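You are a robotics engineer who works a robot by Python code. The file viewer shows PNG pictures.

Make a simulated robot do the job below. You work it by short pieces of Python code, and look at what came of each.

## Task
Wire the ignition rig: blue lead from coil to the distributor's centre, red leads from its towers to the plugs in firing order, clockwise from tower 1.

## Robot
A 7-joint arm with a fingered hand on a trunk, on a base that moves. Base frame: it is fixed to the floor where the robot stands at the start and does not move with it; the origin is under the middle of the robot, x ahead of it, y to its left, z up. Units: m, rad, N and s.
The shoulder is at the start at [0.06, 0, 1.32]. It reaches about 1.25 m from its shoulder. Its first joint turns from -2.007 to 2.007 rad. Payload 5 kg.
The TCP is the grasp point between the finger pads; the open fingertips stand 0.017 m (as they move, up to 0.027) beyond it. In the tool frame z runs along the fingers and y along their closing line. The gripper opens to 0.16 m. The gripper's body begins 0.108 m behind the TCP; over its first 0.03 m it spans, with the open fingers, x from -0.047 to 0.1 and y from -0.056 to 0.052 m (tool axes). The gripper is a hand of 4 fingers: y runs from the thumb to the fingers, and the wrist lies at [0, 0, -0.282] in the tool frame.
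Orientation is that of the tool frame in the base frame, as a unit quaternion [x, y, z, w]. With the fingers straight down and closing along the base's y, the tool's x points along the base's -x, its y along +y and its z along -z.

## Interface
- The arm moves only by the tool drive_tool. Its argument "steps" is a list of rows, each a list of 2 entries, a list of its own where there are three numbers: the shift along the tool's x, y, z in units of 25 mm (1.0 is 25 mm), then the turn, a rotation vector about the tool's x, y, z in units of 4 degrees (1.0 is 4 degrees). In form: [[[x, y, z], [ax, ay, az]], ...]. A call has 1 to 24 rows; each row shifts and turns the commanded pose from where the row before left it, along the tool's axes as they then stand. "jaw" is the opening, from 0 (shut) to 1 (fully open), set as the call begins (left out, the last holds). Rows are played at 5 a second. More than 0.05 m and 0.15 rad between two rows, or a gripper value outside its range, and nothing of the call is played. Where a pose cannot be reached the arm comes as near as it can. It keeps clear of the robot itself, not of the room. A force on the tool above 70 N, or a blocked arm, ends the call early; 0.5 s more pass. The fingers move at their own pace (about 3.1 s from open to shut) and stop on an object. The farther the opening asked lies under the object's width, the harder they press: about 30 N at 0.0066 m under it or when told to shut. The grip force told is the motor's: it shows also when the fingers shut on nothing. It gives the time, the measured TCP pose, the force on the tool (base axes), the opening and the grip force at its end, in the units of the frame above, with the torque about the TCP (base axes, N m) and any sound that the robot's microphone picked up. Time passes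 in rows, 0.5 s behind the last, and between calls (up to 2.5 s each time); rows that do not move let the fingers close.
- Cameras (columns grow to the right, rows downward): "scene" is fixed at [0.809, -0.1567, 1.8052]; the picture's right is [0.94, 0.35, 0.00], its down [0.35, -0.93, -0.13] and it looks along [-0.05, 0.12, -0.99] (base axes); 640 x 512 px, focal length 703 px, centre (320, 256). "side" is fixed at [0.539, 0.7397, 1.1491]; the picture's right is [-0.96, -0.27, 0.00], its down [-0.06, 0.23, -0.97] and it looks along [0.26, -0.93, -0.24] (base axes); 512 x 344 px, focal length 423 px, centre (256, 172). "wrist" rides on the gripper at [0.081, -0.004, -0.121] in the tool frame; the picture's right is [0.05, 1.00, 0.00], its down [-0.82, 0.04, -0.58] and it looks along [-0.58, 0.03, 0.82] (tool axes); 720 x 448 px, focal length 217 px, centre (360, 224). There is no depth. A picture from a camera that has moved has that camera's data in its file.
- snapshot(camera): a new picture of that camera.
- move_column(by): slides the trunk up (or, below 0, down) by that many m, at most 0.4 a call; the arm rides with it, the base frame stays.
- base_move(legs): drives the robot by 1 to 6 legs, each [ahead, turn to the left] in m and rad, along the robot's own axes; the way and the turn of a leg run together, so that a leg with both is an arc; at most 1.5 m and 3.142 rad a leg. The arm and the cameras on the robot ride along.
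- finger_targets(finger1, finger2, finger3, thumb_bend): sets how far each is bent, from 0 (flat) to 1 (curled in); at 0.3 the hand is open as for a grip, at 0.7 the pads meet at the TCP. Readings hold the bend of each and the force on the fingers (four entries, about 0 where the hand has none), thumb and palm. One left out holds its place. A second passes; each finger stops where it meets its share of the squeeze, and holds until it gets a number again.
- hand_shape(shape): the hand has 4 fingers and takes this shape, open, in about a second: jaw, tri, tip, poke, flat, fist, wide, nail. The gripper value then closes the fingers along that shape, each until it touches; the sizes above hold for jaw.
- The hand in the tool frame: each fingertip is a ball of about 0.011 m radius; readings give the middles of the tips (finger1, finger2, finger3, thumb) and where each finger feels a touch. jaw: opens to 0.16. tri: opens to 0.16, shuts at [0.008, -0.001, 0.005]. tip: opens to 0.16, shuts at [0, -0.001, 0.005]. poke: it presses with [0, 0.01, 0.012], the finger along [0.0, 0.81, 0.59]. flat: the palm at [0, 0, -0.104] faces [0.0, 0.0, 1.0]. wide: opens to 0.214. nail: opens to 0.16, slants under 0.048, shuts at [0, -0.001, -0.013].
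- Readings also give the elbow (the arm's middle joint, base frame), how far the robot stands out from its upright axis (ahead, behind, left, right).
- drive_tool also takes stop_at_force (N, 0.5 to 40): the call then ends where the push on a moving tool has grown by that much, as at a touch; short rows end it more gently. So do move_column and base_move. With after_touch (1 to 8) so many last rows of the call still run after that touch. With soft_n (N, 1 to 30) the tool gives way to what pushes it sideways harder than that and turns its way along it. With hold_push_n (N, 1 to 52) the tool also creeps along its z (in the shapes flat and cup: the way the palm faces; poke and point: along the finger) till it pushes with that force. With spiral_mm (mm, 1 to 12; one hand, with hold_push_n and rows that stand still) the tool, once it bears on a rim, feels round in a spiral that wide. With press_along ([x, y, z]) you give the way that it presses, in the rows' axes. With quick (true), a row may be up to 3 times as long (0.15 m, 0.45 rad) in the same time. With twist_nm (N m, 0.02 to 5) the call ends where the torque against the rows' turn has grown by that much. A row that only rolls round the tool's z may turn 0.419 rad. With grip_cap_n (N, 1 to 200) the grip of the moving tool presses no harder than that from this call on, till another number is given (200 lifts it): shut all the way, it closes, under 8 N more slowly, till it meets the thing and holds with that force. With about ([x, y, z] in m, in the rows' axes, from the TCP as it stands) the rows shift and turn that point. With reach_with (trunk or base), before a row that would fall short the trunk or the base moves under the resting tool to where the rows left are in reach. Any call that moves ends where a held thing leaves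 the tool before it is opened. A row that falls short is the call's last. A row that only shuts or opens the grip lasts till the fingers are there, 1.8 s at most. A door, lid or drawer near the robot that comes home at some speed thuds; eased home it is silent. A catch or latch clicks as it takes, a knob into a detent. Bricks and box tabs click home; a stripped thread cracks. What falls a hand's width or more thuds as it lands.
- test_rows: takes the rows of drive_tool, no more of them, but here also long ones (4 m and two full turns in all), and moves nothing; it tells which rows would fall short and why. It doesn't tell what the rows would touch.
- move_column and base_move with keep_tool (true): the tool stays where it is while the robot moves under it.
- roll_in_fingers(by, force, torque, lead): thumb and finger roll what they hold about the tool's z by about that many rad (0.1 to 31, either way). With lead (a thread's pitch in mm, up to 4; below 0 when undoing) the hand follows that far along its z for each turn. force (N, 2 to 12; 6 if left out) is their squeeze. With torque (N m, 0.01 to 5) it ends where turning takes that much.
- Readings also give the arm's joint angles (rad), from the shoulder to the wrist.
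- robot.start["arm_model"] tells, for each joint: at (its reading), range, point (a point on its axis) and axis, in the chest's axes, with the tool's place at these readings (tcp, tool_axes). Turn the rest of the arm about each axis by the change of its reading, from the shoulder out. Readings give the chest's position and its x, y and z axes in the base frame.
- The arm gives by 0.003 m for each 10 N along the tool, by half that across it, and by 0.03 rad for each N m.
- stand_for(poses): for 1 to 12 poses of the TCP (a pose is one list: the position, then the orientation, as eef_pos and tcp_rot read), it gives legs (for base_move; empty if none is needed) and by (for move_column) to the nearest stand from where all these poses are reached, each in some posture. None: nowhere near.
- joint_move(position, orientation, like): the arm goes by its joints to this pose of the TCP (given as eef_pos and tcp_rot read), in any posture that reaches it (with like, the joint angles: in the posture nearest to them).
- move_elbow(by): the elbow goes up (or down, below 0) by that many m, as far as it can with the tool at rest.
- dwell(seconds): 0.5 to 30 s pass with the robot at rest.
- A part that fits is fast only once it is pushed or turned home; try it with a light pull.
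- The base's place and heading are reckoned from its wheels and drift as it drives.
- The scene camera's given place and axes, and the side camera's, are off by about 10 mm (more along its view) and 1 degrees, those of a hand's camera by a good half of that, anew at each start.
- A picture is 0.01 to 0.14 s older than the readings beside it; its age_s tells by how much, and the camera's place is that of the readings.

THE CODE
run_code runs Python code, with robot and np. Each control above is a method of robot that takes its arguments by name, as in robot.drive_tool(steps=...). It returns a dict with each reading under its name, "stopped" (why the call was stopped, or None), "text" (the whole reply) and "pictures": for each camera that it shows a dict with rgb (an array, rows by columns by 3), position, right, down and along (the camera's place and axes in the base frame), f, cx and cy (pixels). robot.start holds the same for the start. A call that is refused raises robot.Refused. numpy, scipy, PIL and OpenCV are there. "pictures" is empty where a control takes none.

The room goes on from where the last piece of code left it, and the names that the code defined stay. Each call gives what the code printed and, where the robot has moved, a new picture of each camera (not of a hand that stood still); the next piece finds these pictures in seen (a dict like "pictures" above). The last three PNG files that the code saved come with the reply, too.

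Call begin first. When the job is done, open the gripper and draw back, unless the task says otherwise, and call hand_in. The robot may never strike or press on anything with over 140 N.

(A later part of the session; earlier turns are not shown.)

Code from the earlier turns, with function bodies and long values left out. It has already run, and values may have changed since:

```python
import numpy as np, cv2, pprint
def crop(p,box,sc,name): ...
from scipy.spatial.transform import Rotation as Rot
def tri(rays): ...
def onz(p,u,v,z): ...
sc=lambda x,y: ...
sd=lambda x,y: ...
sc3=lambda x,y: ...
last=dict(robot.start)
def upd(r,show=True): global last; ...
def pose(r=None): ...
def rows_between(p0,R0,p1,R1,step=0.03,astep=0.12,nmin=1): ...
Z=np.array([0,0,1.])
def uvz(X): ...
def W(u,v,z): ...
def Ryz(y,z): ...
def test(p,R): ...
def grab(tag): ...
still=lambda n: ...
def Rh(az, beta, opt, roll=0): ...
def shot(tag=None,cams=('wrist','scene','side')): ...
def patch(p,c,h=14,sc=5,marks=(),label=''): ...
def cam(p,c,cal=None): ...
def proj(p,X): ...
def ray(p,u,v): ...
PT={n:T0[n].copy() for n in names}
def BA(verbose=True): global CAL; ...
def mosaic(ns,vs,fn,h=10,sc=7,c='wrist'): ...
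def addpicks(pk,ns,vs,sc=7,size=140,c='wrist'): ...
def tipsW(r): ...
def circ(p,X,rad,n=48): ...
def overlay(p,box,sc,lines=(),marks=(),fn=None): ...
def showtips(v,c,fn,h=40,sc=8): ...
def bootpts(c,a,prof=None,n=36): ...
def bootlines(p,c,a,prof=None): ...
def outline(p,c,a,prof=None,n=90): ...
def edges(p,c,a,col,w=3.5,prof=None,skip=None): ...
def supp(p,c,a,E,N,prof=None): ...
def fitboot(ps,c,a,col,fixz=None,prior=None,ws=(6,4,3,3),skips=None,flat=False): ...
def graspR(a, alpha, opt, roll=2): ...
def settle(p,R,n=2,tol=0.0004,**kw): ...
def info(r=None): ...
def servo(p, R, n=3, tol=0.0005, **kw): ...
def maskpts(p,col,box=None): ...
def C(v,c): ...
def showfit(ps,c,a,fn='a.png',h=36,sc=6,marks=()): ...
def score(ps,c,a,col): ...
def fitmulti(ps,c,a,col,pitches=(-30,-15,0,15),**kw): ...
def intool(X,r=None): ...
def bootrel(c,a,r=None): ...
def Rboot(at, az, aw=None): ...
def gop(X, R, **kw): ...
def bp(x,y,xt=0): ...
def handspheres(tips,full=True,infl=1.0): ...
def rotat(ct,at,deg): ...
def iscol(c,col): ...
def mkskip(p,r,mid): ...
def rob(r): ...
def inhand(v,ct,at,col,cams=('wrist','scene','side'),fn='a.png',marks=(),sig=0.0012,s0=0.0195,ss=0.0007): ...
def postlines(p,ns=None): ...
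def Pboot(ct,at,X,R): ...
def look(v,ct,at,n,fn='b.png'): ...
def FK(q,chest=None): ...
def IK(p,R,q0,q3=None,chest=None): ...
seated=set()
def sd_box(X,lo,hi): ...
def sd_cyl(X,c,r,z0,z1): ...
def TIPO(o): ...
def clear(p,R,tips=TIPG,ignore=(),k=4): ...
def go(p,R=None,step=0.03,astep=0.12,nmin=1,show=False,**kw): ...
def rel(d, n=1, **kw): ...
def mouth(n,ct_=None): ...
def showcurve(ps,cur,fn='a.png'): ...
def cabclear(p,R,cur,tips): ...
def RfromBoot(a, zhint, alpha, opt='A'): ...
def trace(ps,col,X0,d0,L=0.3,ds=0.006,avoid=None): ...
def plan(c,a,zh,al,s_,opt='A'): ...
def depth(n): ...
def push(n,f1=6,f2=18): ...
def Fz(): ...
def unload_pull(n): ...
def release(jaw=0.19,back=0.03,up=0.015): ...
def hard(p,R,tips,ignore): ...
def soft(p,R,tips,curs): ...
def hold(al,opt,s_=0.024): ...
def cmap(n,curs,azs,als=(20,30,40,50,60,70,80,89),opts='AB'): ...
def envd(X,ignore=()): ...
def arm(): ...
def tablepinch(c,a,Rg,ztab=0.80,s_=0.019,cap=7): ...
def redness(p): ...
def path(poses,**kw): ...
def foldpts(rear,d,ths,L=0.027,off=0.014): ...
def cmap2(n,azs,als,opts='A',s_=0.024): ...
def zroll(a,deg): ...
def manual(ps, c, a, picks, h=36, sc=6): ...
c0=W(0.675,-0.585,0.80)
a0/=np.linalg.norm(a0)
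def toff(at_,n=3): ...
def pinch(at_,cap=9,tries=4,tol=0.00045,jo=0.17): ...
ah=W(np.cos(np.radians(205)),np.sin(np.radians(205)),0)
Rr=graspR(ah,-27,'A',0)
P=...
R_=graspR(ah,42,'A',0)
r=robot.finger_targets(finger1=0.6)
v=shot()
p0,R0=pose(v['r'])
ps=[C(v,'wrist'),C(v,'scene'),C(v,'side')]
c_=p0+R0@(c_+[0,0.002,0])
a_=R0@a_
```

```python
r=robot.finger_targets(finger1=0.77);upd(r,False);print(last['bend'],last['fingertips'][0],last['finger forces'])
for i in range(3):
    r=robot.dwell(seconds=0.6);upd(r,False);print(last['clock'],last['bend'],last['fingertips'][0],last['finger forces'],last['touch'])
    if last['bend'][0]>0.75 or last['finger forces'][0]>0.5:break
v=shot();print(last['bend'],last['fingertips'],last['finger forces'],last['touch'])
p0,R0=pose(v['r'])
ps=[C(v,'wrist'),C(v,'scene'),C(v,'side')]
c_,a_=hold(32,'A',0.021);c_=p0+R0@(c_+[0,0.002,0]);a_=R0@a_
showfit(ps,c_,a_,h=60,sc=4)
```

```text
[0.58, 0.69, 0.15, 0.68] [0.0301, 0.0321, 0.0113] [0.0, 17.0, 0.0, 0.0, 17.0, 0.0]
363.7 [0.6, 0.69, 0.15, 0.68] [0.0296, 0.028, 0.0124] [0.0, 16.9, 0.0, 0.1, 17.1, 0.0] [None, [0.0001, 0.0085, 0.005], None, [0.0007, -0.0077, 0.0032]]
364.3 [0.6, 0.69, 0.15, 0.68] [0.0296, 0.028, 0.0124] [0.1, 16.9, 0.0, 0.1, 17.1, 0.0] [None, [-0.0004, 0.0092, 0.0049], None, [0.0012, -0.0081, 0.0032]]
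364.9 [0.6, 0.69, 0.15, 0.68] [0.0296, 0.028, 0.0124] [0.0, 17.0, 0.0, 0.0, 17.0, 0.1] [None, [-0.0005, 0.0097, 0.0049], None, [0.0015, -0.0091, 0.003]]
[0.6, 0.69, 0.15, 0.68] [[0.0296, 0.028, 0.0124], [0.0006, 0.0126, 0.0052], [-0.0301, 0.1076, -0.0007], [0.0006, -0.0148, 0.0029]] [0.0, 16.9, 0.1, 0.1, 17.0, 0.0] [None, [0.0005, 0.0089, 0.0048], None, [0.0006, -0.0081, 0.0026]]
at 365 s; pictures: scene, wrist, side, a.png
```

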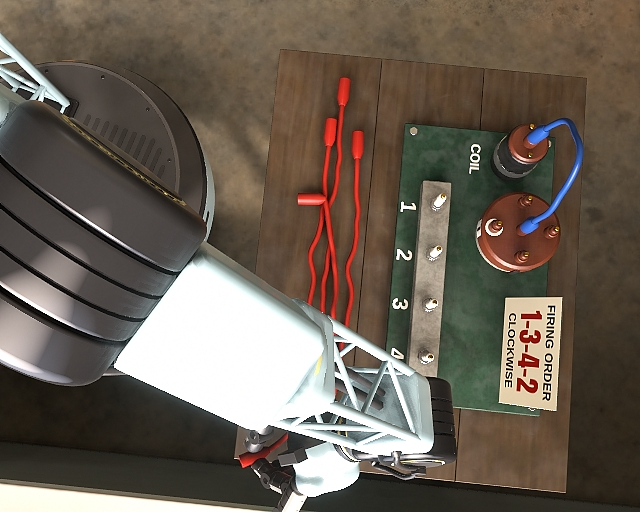

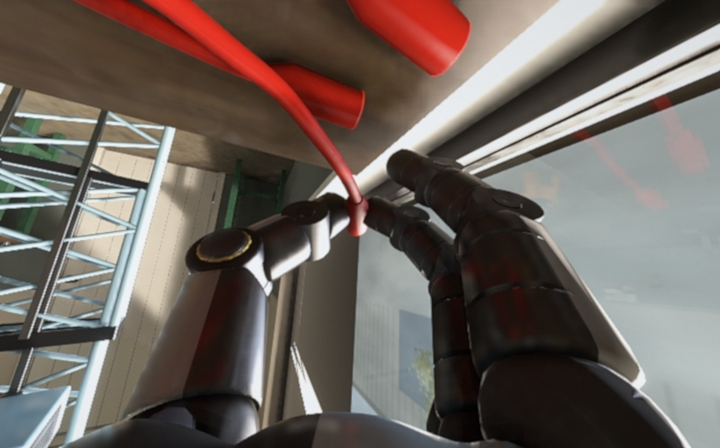

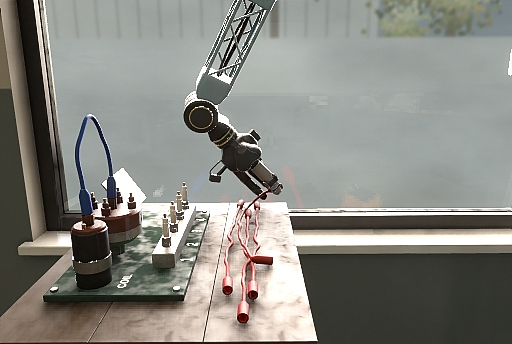

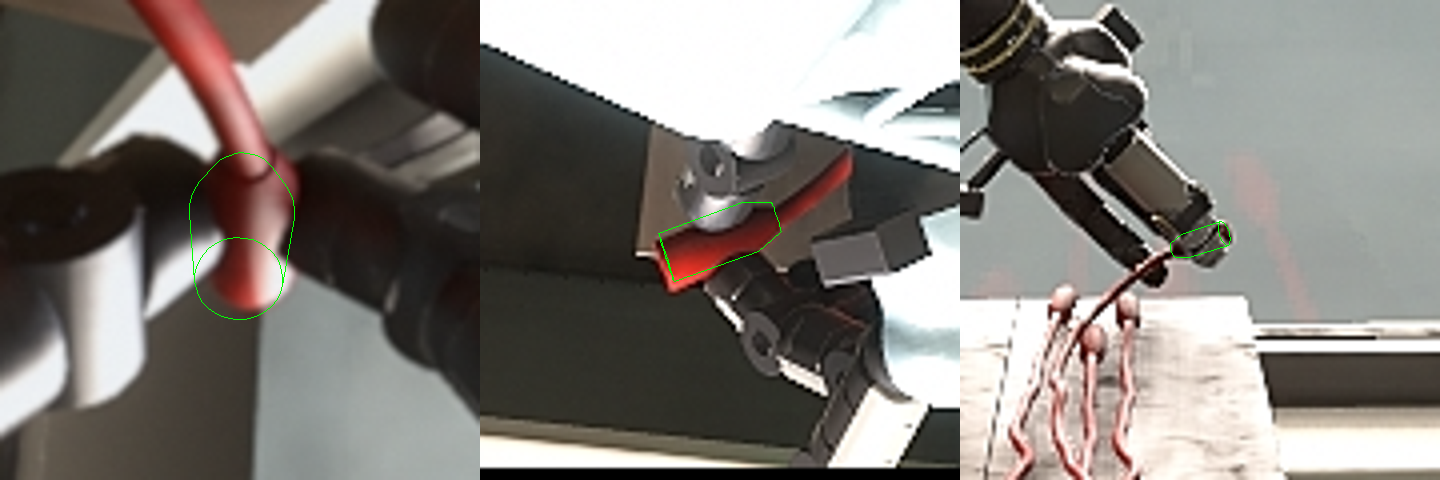

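```python
r=robot.finger_targets(finger1=0.77);upd(r,False);print(last['bend'],last['fingertips'][0],last['finger forces']);print(r['text'][-400:])
r=robot.dwell(seconds=0.8);upd(r,False);print(last['clock'],last['bend'],last['fingertips'][0],last['finger forces'],last['touch'])
```

```text
[0.72, 0.69, 0.15, 0.68] [0.0297, 0.0035, 0.0037] [0.0, 17.0, 0.1, 0.0, 17.1, 0.0]
-, [0.0, 0.0089, 0.0049], -, [0.0007, -0.0084, 0.0025]]
joint angles: [0.309, 1.262, 0.105, 1.368, -0.754, 1.15, 1.166]
elbow: [0.6662, -0.1454, 1.4332]
trunk travel left (down, up): [-0.677, 0.313]
robot x, y, heading: [0.14, 0.0009, -0.003]
stands out: [0.858, 0.31, 0.35, 0.415]
chest position: [0.1409, 0.0004, 1.3242]
chest axes: [[1.0, 0.0003, -0.0001], [-0.0003, 1.0, 0.0], [0.0001, 0.0, 1.0]]
367.1 [0.73, 0.69, 0.15, 0.68] [0.0304, 0.0029, 0.0022] [0.0, 16.9, 0.0, 0.0, 17.2, 0.1] [None, [0.0002, 0.0082, 0.0057], None, [0.0012, -0.0076, 0.0034]]
at 367 s; pictures: scene, wrist, side
```

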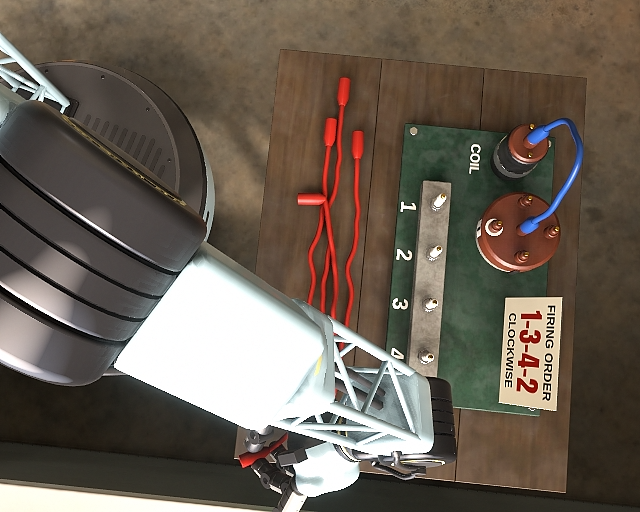

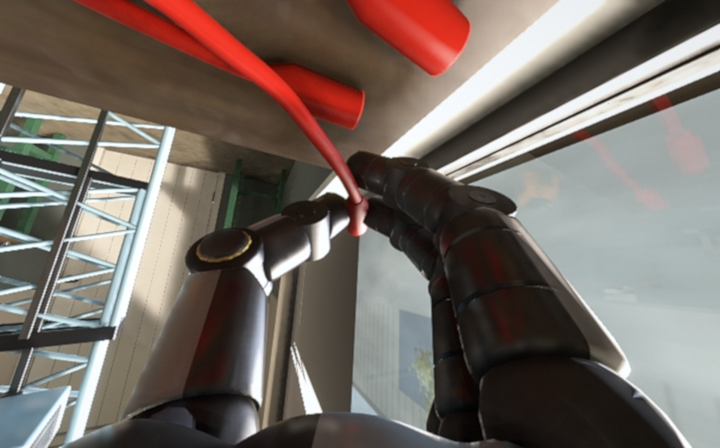

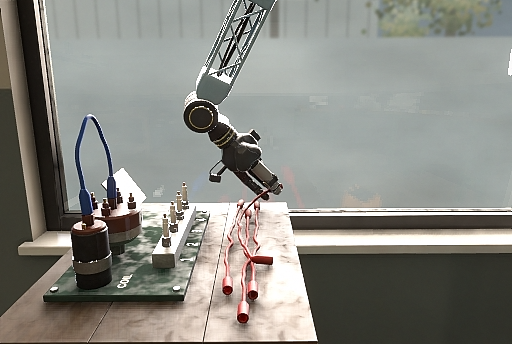

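```python
r=robot.finger_targets(finger1=0.79);upd(r,False);print(last['bend'],last['fingertips'][0],last['finger forces'],last['touch'])
v=shot();print(last['bend'],last['fingertips'],last['finger forces'],last['touch'])
p0,R0=pose(v['r'])
ps=[C(v,'wrist'),C(v,'scene'),C(v,'side')]
c_,a_=hold(35,'A',0.021);c_=p0+R0@(c_+[0,0.002,0]);a_=R0@a_
showfit(ps,c_,a_,h=60,sc=4)
```

```text
[0.75, 0.69, 0.15, 0.68] [0.0291, -0.0001, -0.0023] [0.0, 17.0, 0.0, 0.0, 19.2, 0.0] [None, [0.0, 0.0083, 0.0046], None, [0.0008, -0.0078, 0.0035]]
[0.75, 0.69, 0.15, 0.68] [[0.0291, -0.0001, -0.0023], [0.0006, 0.0126, 0.0052], [-0.0301, 0.1076, -0.0007], [0.0006, -0.0148, 0.0029]] [0.1, 17.0, 0.1, 0.0, 19.2, 0.1] [None, [0.0001, 0.0084, 0.0049], None, [0.001, -0.0071, 0.0027]]
at 369 s; pictures: scene, wrist, side, a.png
```

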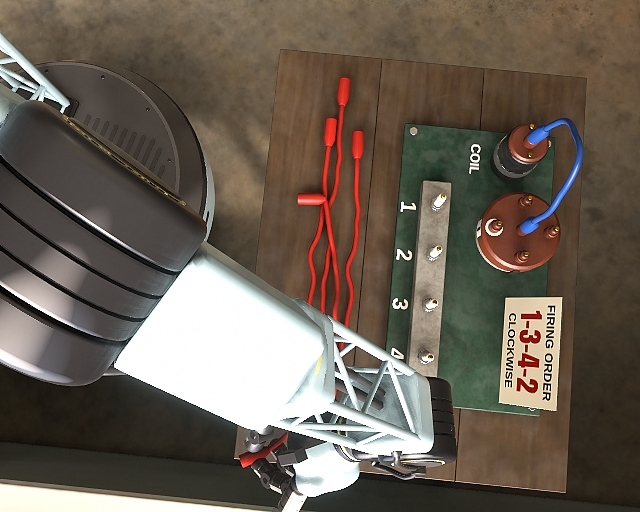

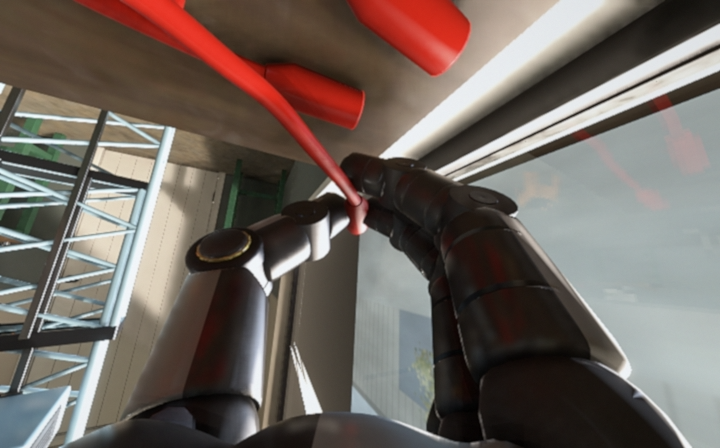

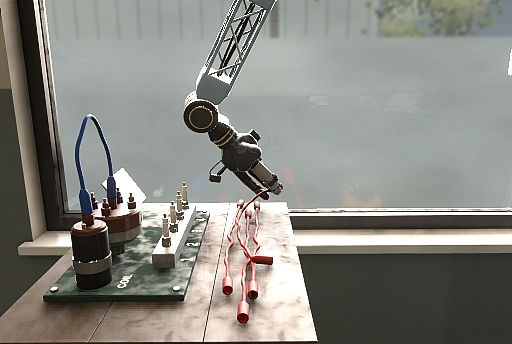

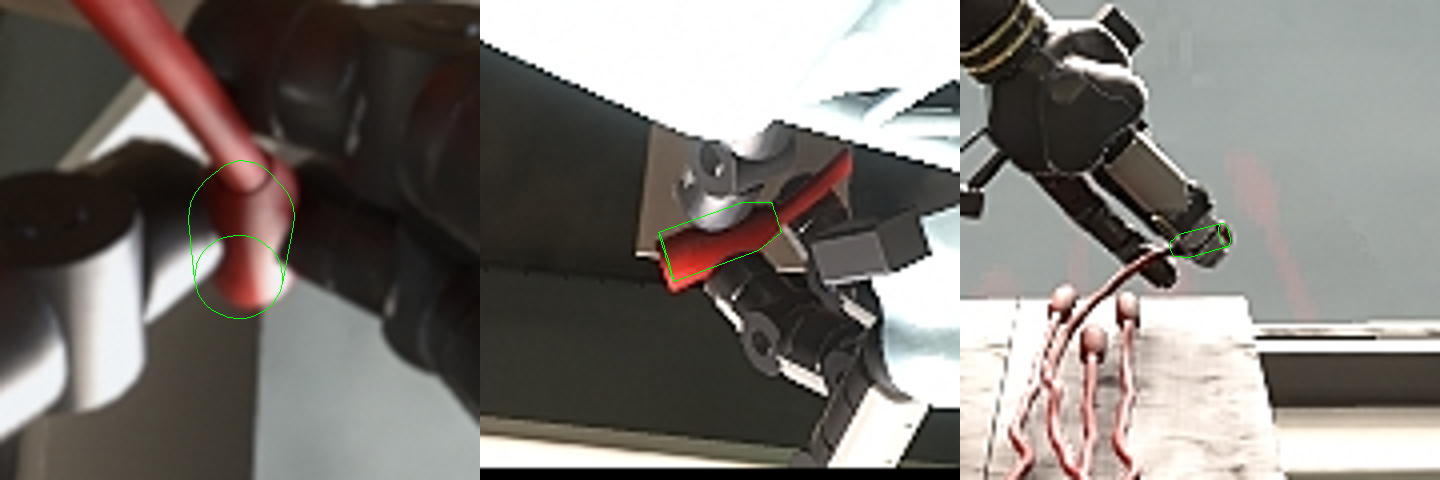

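```python
ct,at=hold(41,'A',0.021);ct=ct+[0,0.002,0]
TP=last['fingertips']
for az in range(170,255,10):
    R1=Rboot(at,az);print(az,clear(Pboot(ct,at,PT['p3']-Z*0.015,R1),R1,TP,['p3']))
P=[(W(0.69,-0.485,0.88),graspR(ah,25,'A',0)),(W(0.72,-0.46,0.92),graspR(ah,-5,'A',0)),(W(0.77,-0.42,0.96),Rboot(at,212))]
for p_,R_ in P:print(clear(p_,R_,TP))
path(P,step=0.015,astep=0.09);info();arm()
v=shot()
p0,R0=pose(v['r'])
ps=[C(v,'wrist'),C(v,'scene'),C(v,'side')]
showfit(ps,p0+R0@ct,R0@at,h=40,sc=6)
```

```text
170 p2 18 p4 28 block 35 board 63
180 p2 23 p4 25 block 30 board 63
190 p4 21 p2 28 block 30 board 63
200 p4 16 block 30 p2 33 board 63
210 p4 14 block 32 p2 38 board 63
220 p4 15 block 40 p2 41 card 52
230 p4 19 card 39 p2 44 block 48
240 p4 25 card 28 p2 47 block 49
250 card 18 p4 31 p2 49 block 49
wall 51 table 60 p4 97 block 109
wall 75 table 105 board 139 block 146
wall 57 table 128 p4 129 block 136
  uvz [ 0.7676 -0.4213  0.9638] F [ 0.89 -0.55 -0.8 ] open 0.0186 grip 17.7 ff [0.0, 17.4, 0.0, 0.0, 18.2, 0.0] touch [None, [-0.0003, 0.0079, 0.0048], None, [0.0007, -0.0082, 0.0037]] tips [0.0006, 0.0126, 0.0052] [0.0006, -0.0148, 0.0029] 
  q [1.389, 1.41, 1.061, 1.855, -0.6, 0.377, 0.375] elbow [ 0.19 -0.55  1.38]
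at 373 s; pictures: scene, wrist, side, a.png
```

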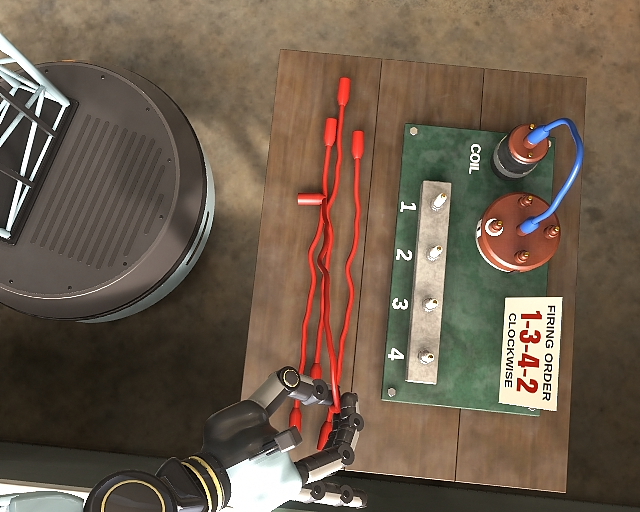

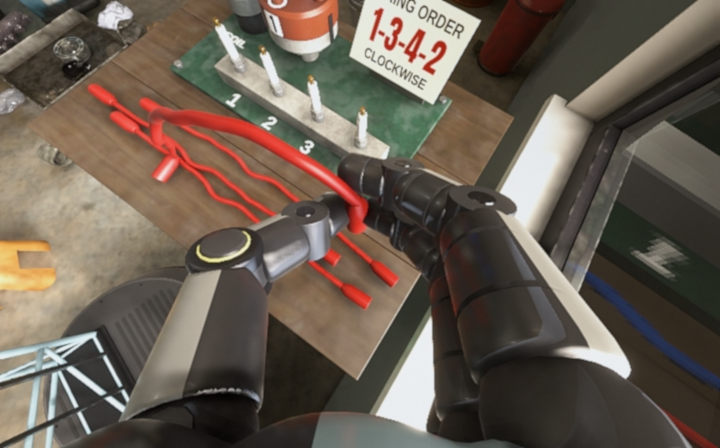

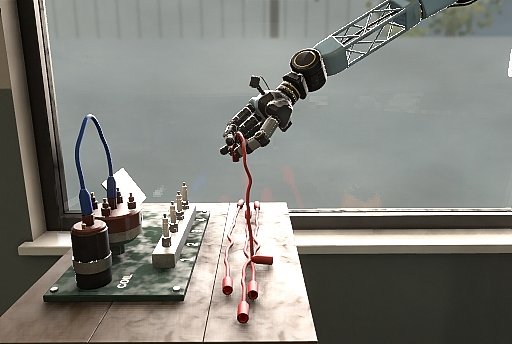

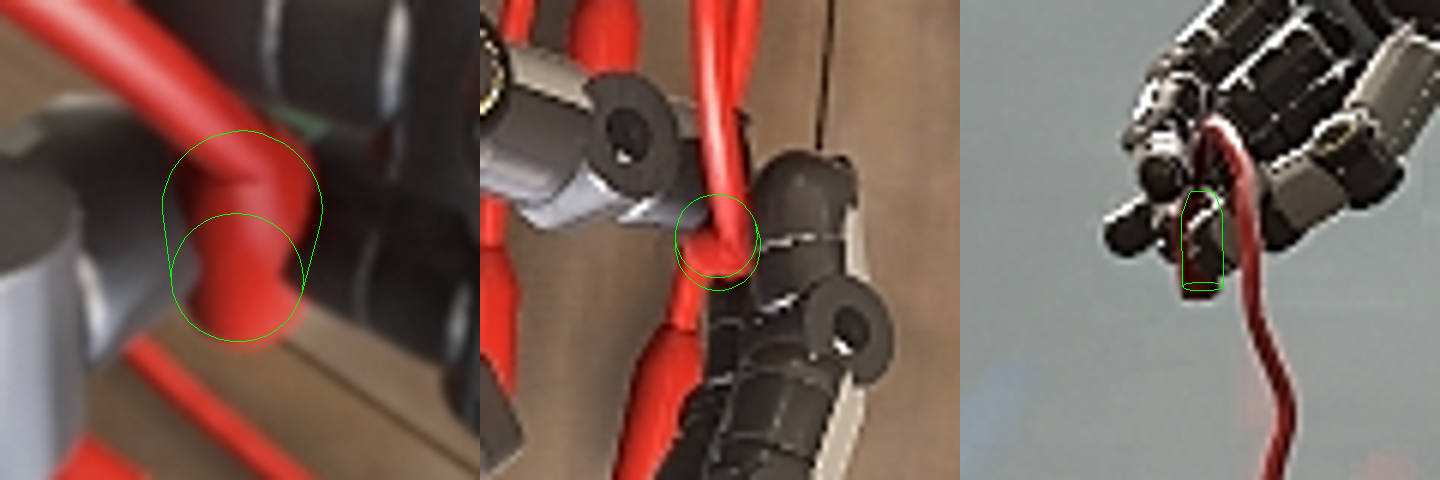

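```python
r=robot.move_elbow(by=0.12);upd(r,False);arm()
R1=Rboot(at,222);R2=Rboot(at,230)
P=[(Pboot(ct,at,W(0.84,-0.335,0.955),R1),R1),(Pboot(ct,at,PT['p3']+Z*0.045,R2),R2),(Pboot(ct,at,PT['p3']+Z*0.022,R2),R2)]
for p_,R_ in P:print(clear(p_,R_,TP))
path(P,step=0.015,astep=0.07);info();arm()
v=shot()
ct2,at2=inhand(v,ct,at,'red',s0=0.021,ss=0.001,sig=0.002)
look(v,ct,at,'p3')
```

```text
q [1.166, 1.15, 0.712, 1.857, 0.625, 0.377, -0.661] elbow [ 0.28 -0.52  1.5 ]
p4 71 p3 90 block 109 wall 111
p3 54 p4 62 p2 73 card 74
p3 31 p4 44 p2 57 card 61
  uvz [ 0.8849 -0.2796  0.9439] F [ 0.83  0.39 -0.2 ] open 0.0185 grip 17.4 ff [0.1, 17.0, 0.1, 0.1, 18.4, 0.0] touch [None, [-0.0002, 0.0081, 0.0049], None, [0.0005, -0.0087, 0.0026]] tips [0.0006, 0.0126, 0.0052] [0.0006, -0.0148, 0.0029] 
  q [0.819, 1.196, 0.656, 1.688, 0.559, 0.492, -0.595] elbow [ 0.44 -0.46  1.47]
  n [24, 0, 28] [0.1, None, 0.21] world [ 0.8877 -0.2778  0.9197] [ 0.0199 -0.0604 -0.998 ] fixed-cam shift [ 0.0007  0.0006 -0.0014]
  boot in tool [-0.0162  0.0011  0.0184] [-0.7777  0.0528  0.6264] s=21.4 mm off y 0.5, outward 0.7 mm alpha 38.8
  mouth - bead (uvz, mm) [ 1.2  1.3 20.9] axis [ 0.0039  0.0024 -1.    ]
at 380 s; pictures: scene, wrist, side, a.png, b.png
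```

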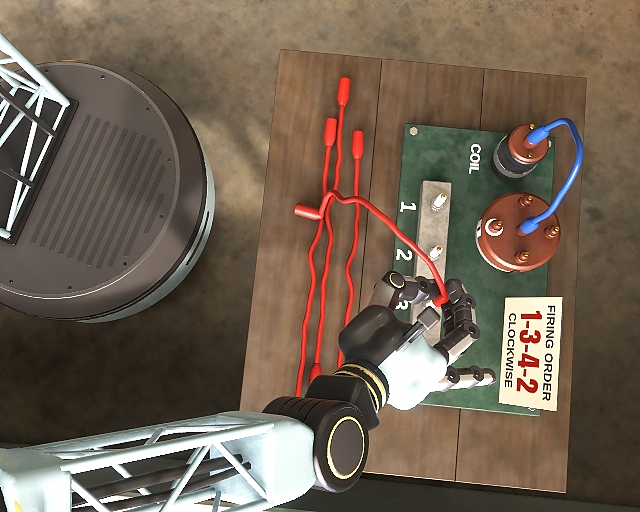

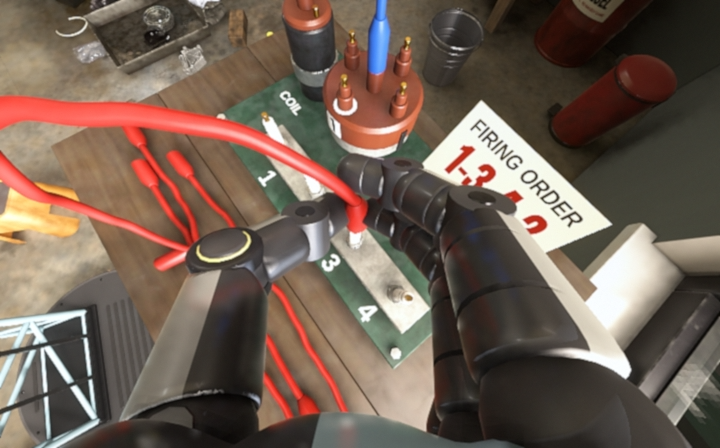

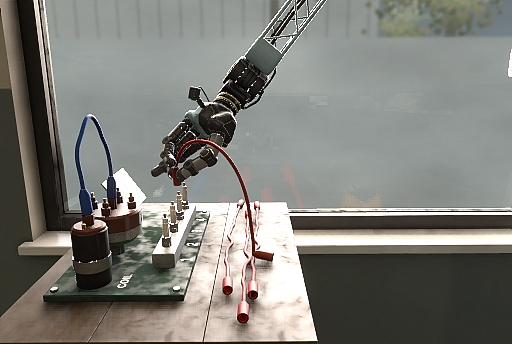

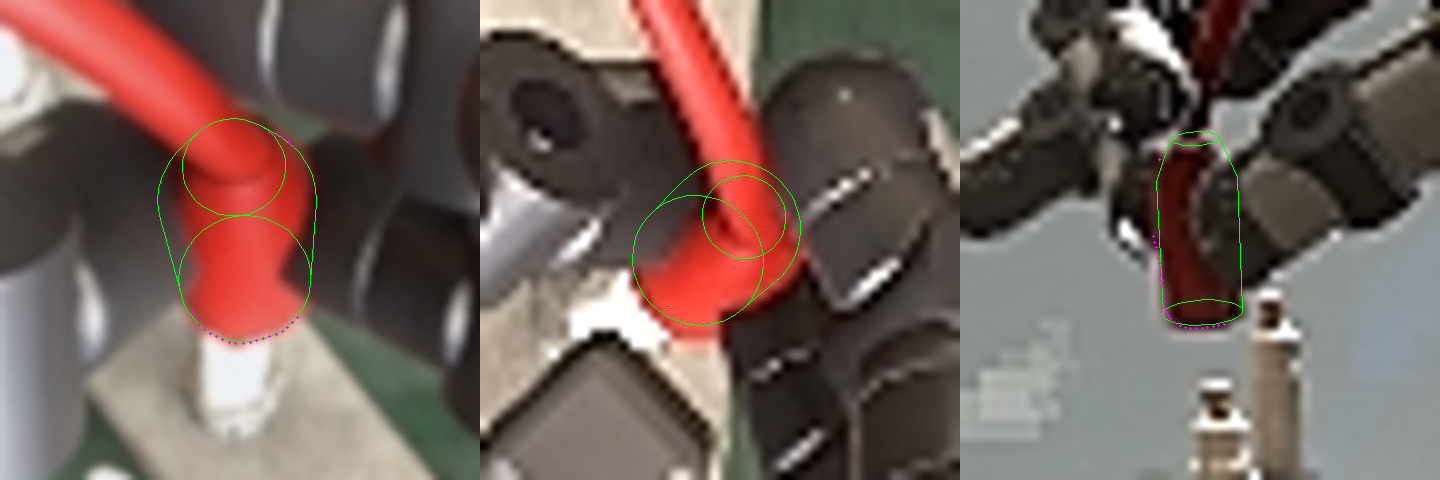

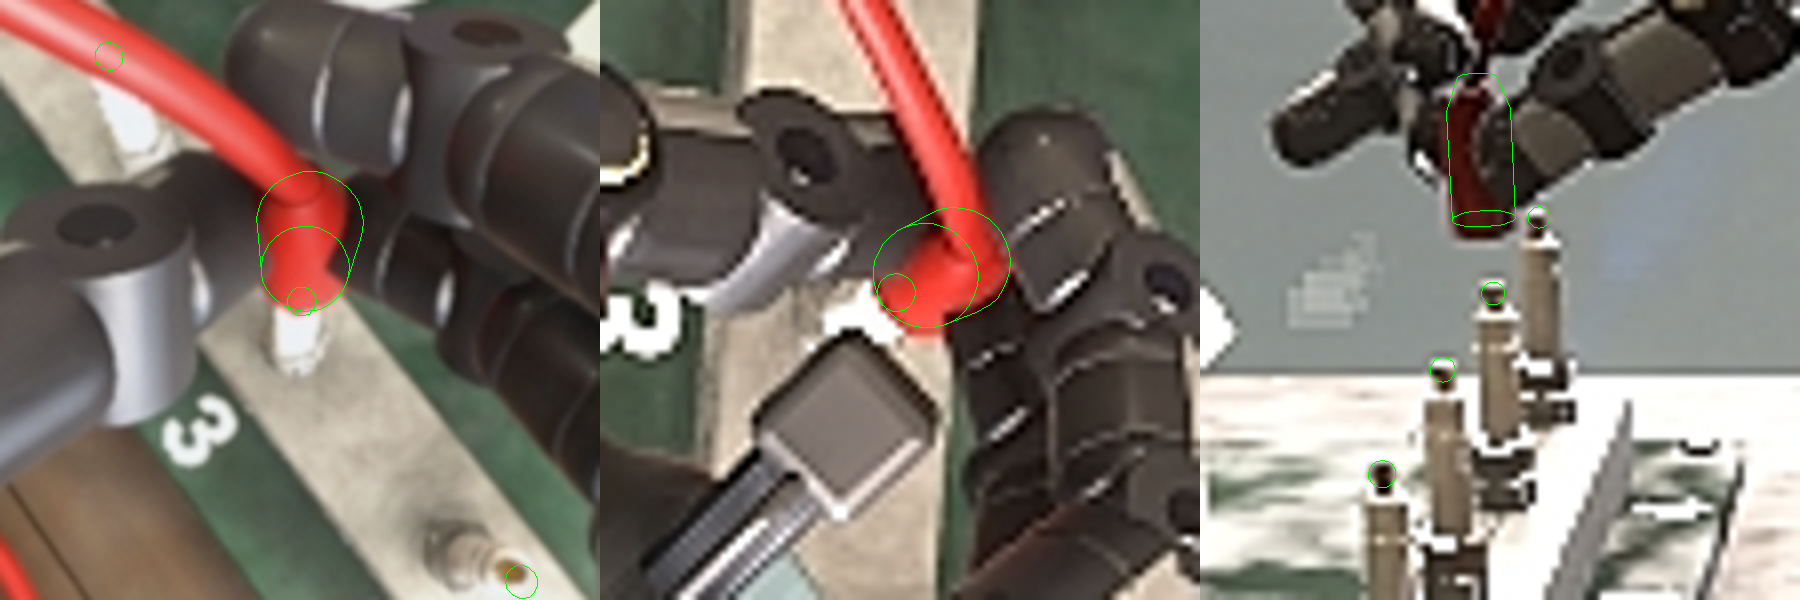

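```python
ct,at=ct2,at2
rel(W(-0.001,0.0005,-0.012),4,tail=still(1));info()
v=shot()
look(v,ct,at,'p3')
```

```text
uvz [ 0.885  -0.2799  0.9301] F [ 0.49  0.28 -0.5 ] open 0.0185 grip 17.8 ff [0.0, 17.1, 0.0, 0.0, 18.5, 0.0] touch [None, [-0.0002, 0.0078, 0.0046], None, [0.001, -0.0074, 0.003]] tips [0.0006, 0.0126, 0.0052] [0.0006, -0.0148, 0.0029] 
  mouth - bead (uvz, mm) [1.1 1.2 6.9] axis [ 0.0199 -0.0604 -0.998 ]
at 381 s; pictures: scene, wrist, side, b.png
```

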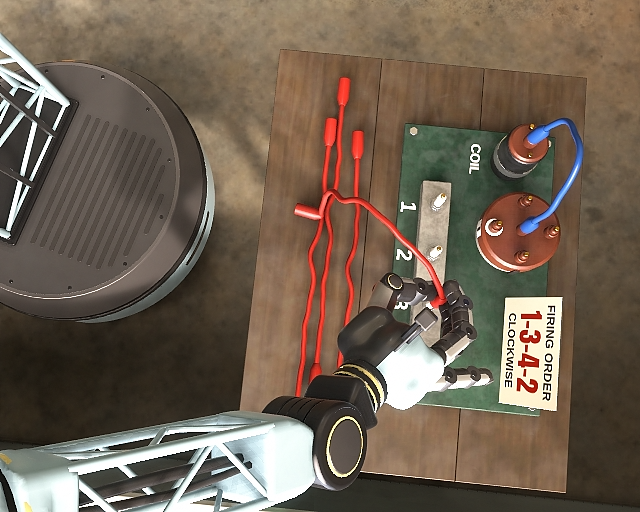

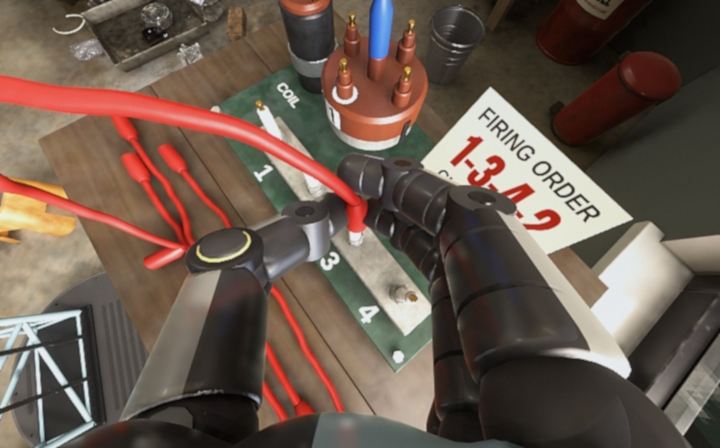

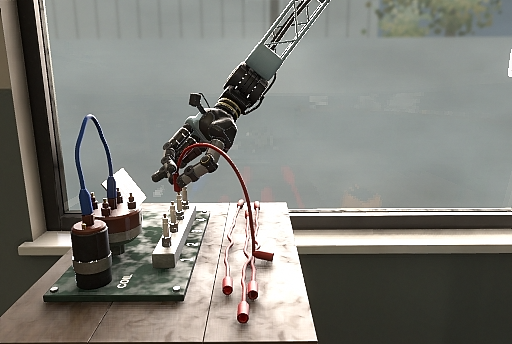

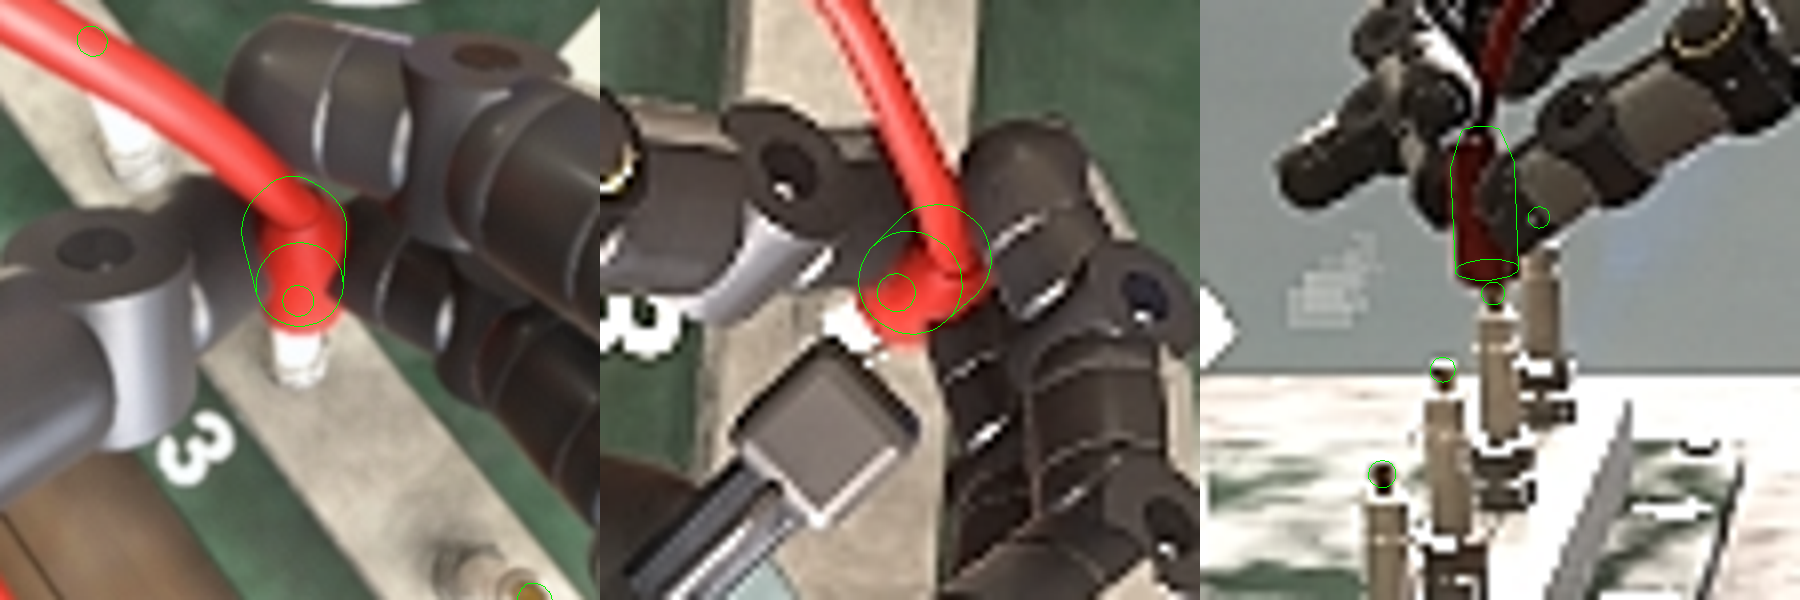

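```python
rel(W(-0.0013,0.0005,0),1,tail=still(1))
ok=push('p3')
v=shot();look(v,ct,at,'p3')
```

```text
uvz [ 0.8835 -0.279   0.9164] F [ 0.68 -0.91  0.5 ] open 0.0185 grip 18.5 ff [0.0, 18.2, 0.1, 0.0, 19.0, 0.0] touch [None, [0.0002, 0.0077, 0.0053], None, [0.001, -0.0082, 0.0029]] tips [0.0006, 0.0126, 0.0052] [0.0006, -0.0148, 0.0029] stopped in row 12: the force on the tool changed by as much as was asked; the commanded pose now lies on the row's line, as far along as the tool got
  mouth - bead [-0.4  2.  -7.1]
  >> heard snap
  uvz [ 0.8828 -0.2798  0.9096] F [ 0.22 -3.38  4.3 ] open 0.0187 grip 20.2 ff [0.1, 20.2, 0.1, 0.0, 19.8, 0.1] touch [None, [-0.0005, 0.0092, 0.0051], None, [0.001, -0.0082, 0.0025]] tips [0.0006, 0.0126, 0.0052] [0.0006, -0.0148, 0.0029] stopped in row 14: the force on the tool changed by as much as was asked; the commanded pose now lies on the row's line, as far along as the tool got
   heard snap
  mouth - bead [ -1.1   1.3 -13.9]
  mouth - bead (uvz, mm) [ -1.2   1.3 -13.9] axis [ 0.0177 -0.0675 -0.9976]
at 389 s; pictures: scene, wrist, side, b.png
```

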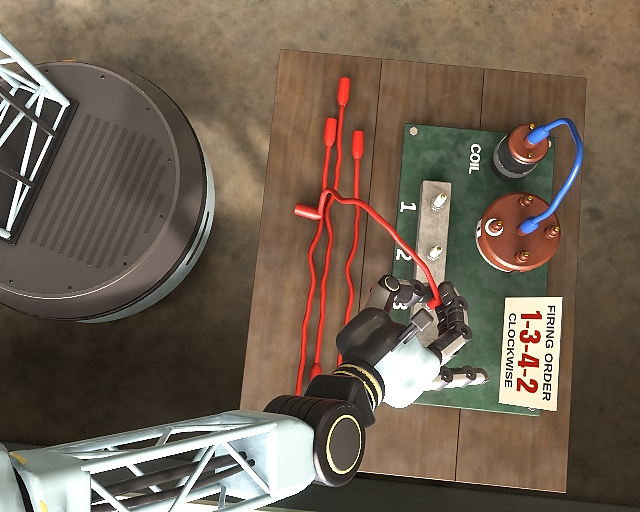

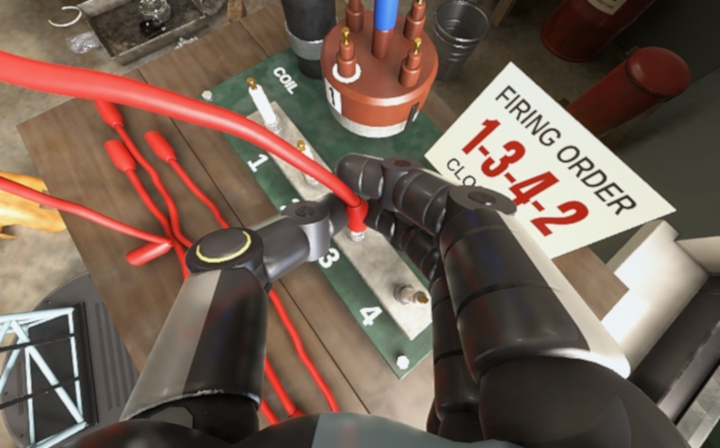

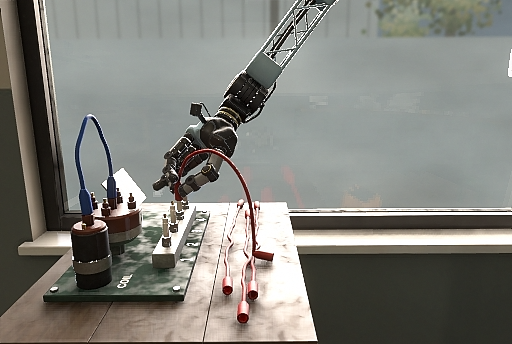

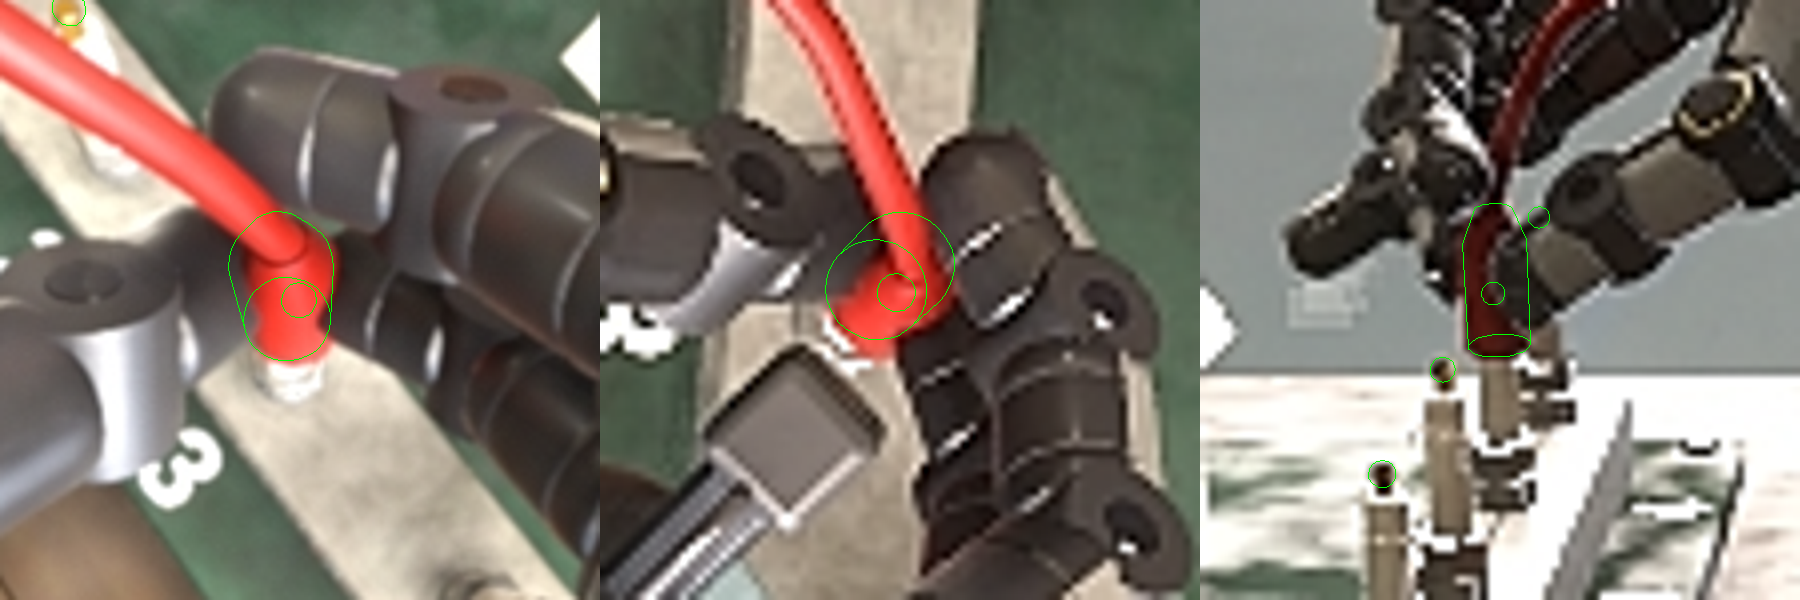

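```python
ok=unload_pull('p3')
upd(robot.drive_tool(steps=still(8),jaw=0.2),False);info();print(last['shape'],last['bend'],last['fingertips'])
v=shot();look(v,ct,at,'p3')
```

```text
uvz [ 0.8826 -0.2797  0.9098] F [ 3.55 -2.97  0.84] open 0.0187 grip 19.5 ff [0.1, 20.6, 0.0, 0.0, 18.1, 0.0] touch [None, [0.0002, 0.0091, 0.0056], None, [0.0007, -0.0078, 0.0026]] tips [0.0006, 0.0126, 0.0052] [0.0006, -0.0148, 0.0029] 
  uvz [ 0.8824 -0.2799  0.9101] F [ 3.58 -2.91 -3.74] open 0.0187 grip 18.5 ff [0.1, 19.7, 0.1, 0.1, 17.6, 0.0] touch [None, [0.0002, 0.009, 0.0044], None, [0.0008, -0.0084, 0.0035]] tips [0.0006, 0.0126, 0.0052] [0.0006, -0.0148, 0.0029] 
  mouth - bead [ -1.5   1.1 -13.4]
  holds a pull: True
  uvz [ 0.883  -0.2793  0.9106] F [ 0.25 -0.43  0.12] open 0.033 grip 0.1 ff [0.0, 0.0, 0.0, 0.0, 0.0, 0.1] touch None tips [-0.0002, 0.0272, 0.0061] [0.0002, -0.0294, 0.004] 
tip [0.02, 0.62, 0.01, 0.62] [[0.03, 0.1229, -0.013], [-0.0002, 0.0272, 0.0061], [-0.0304, 0.1245, -0.0148], [0.0002, -0.0294, 0.004]]
  mouth - bead (uvz, mm) [ -0.9   1.9 -12.9] axis [ 0.0167 -0.064  -0.9978]
at 394 s; pictures: scene, wrist, side, b.png
```

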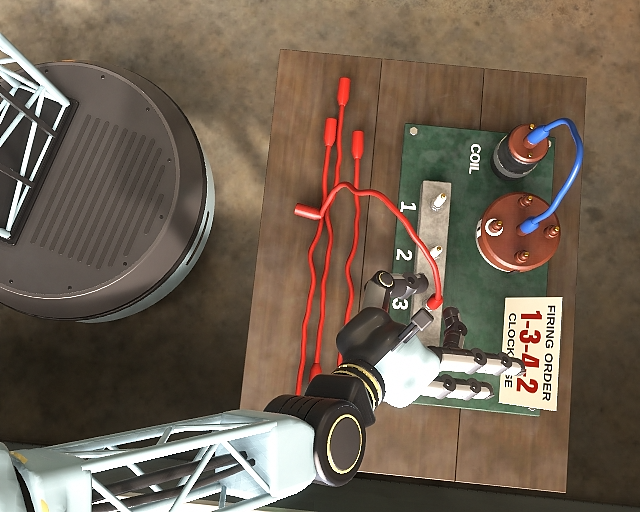

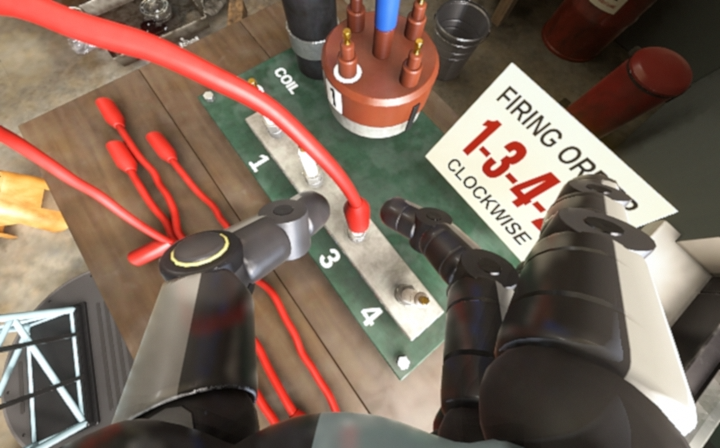

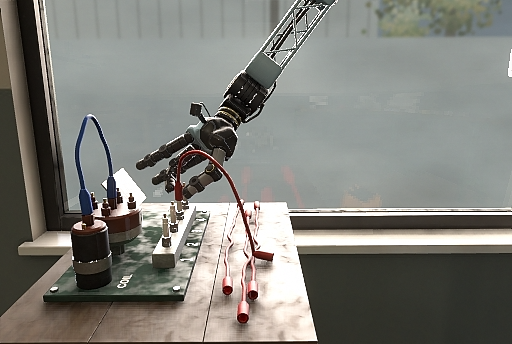

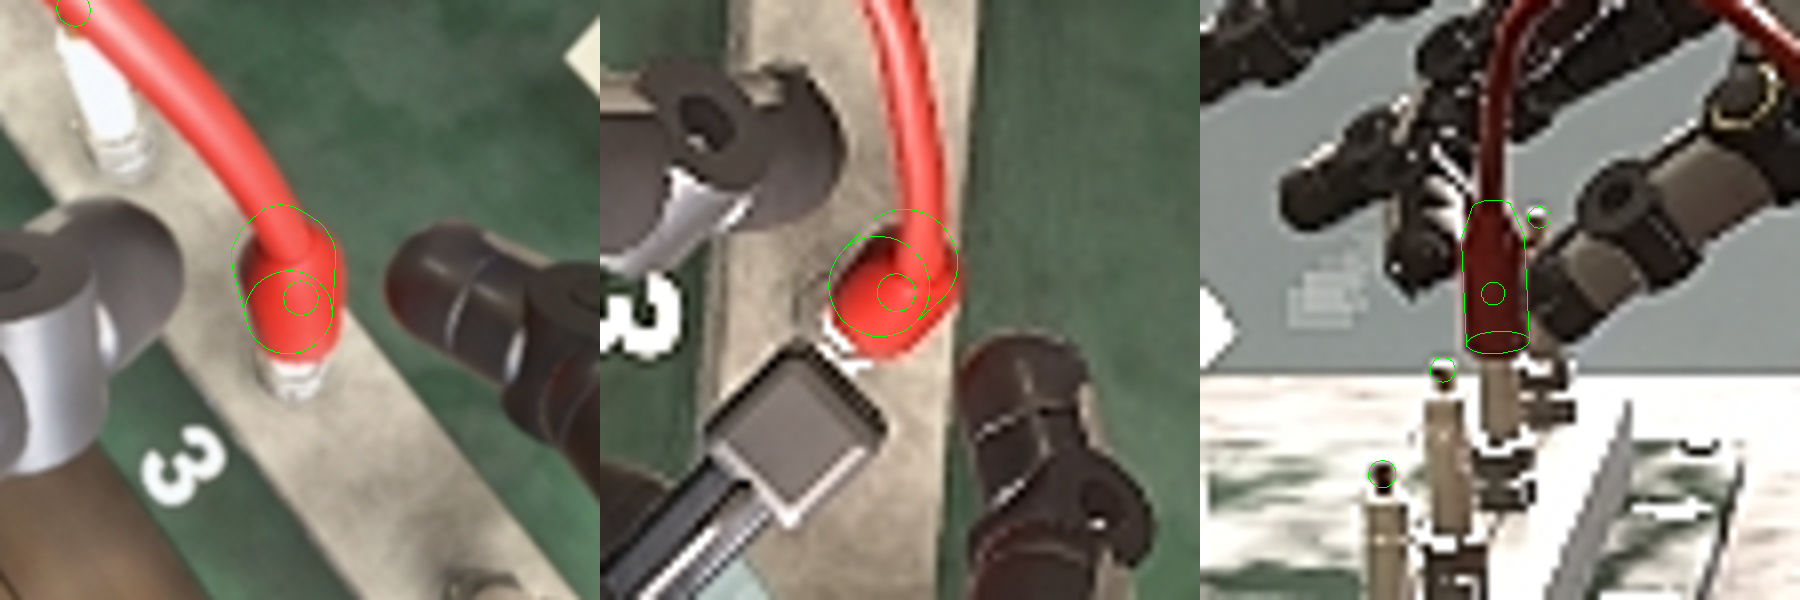

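```python
seated.add('p3')
p0,R0=pose()
go(p0-R0[:,2]*0.04+Z*0.012,step=0.008,stop_at_force=4);info()
p0,R0=pose()
go(p0+W(-0.04,-0.02,0.10),step=0.025);info();arm()
v=shot()
ps=[C(v,'wrist'),C(v,'scene'),C(v,'side')]
curA=trace(ps,'red',PT['p3']+Z*0.026,Z,L=0.385)
print(np.array([uvz(x) for x in curA[::4]]).round(3),uvz(curA[-1]))
showcurve(ps,[curA],fn='b.png')
c0=onz(ps[1],(295,209),0.8085);print(uvz(c0))
a0=c0-onz(ps[1],(320,215),0.812);a0/=np.linalg.norm(a0)
showfit(ps,c0,a0,h=30,sc=8)
```

```text
uvz [ 0.8628 -0.3013  0.9476] F [ 0.09 -0.44  0.3 ] open 0.033 grip 0.1 ff [0.0, 0.1, 0.1, 0.0, 0.0, 0.1] touch None tips [-0.0002, 0.0272, 0.0061] [0.0002, -0.0294, 0.004] 
  uvz [ 0.8235 -0.3199  1.0508] F [-0.29  1.22  0.2 ] open 0.0331 grip 0.1 ff [0.0, 0.0, 0.0, 0.0, 0.0, 0.0] touch None tips [-0.0002, 0.0272, 0.0061] [0.0002, -0.0294, 0.004] 
  q [0.949, 0.981, 0.677, 1.815, 0.546, 0.611, -0.55] elbow [ 0.37 -0.45  1.57]
[[ 0.887 -0.279  0.925]
 [ 0.882 -0.263  0.942]
 [ 0.876 -0.25   0.961]
 [ 0.869 -0.237  0.98 ]
 [ 0.854 -0.224  0.993]
 [ 0.837 -0.209  1.   ]
 [ 0.82  -0.192  0.999]
 [ 0.803 -0.176  0.993]
 [ 0.787 -0.165  0.98 ]
 [ 0.772 -0.157  0.963]
 [ 0.761 -0.151  0.942]
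 [ 0.753 -0.148  0.92 ]
 [ 0.746 -0.148  0.897]
 [ 0.741 -0.15   0.874]
 [ 0.735 -0.154  0.851]
 [ 0.729 -0.156  0.828]
 [ 0.718 -0.158  0.807]] [ 0.7177 -0.1583  0.8069]
Traceback (most recent call last):
  File "code106", line 11, in <module>
    c0=onz(ps[1],(295,209),0.8085);print(uvz(c0))
TypeError: onz() missing 1 required positional argument: 'z'
at 398 s; pictures: scene, wrist, side, b.png
```

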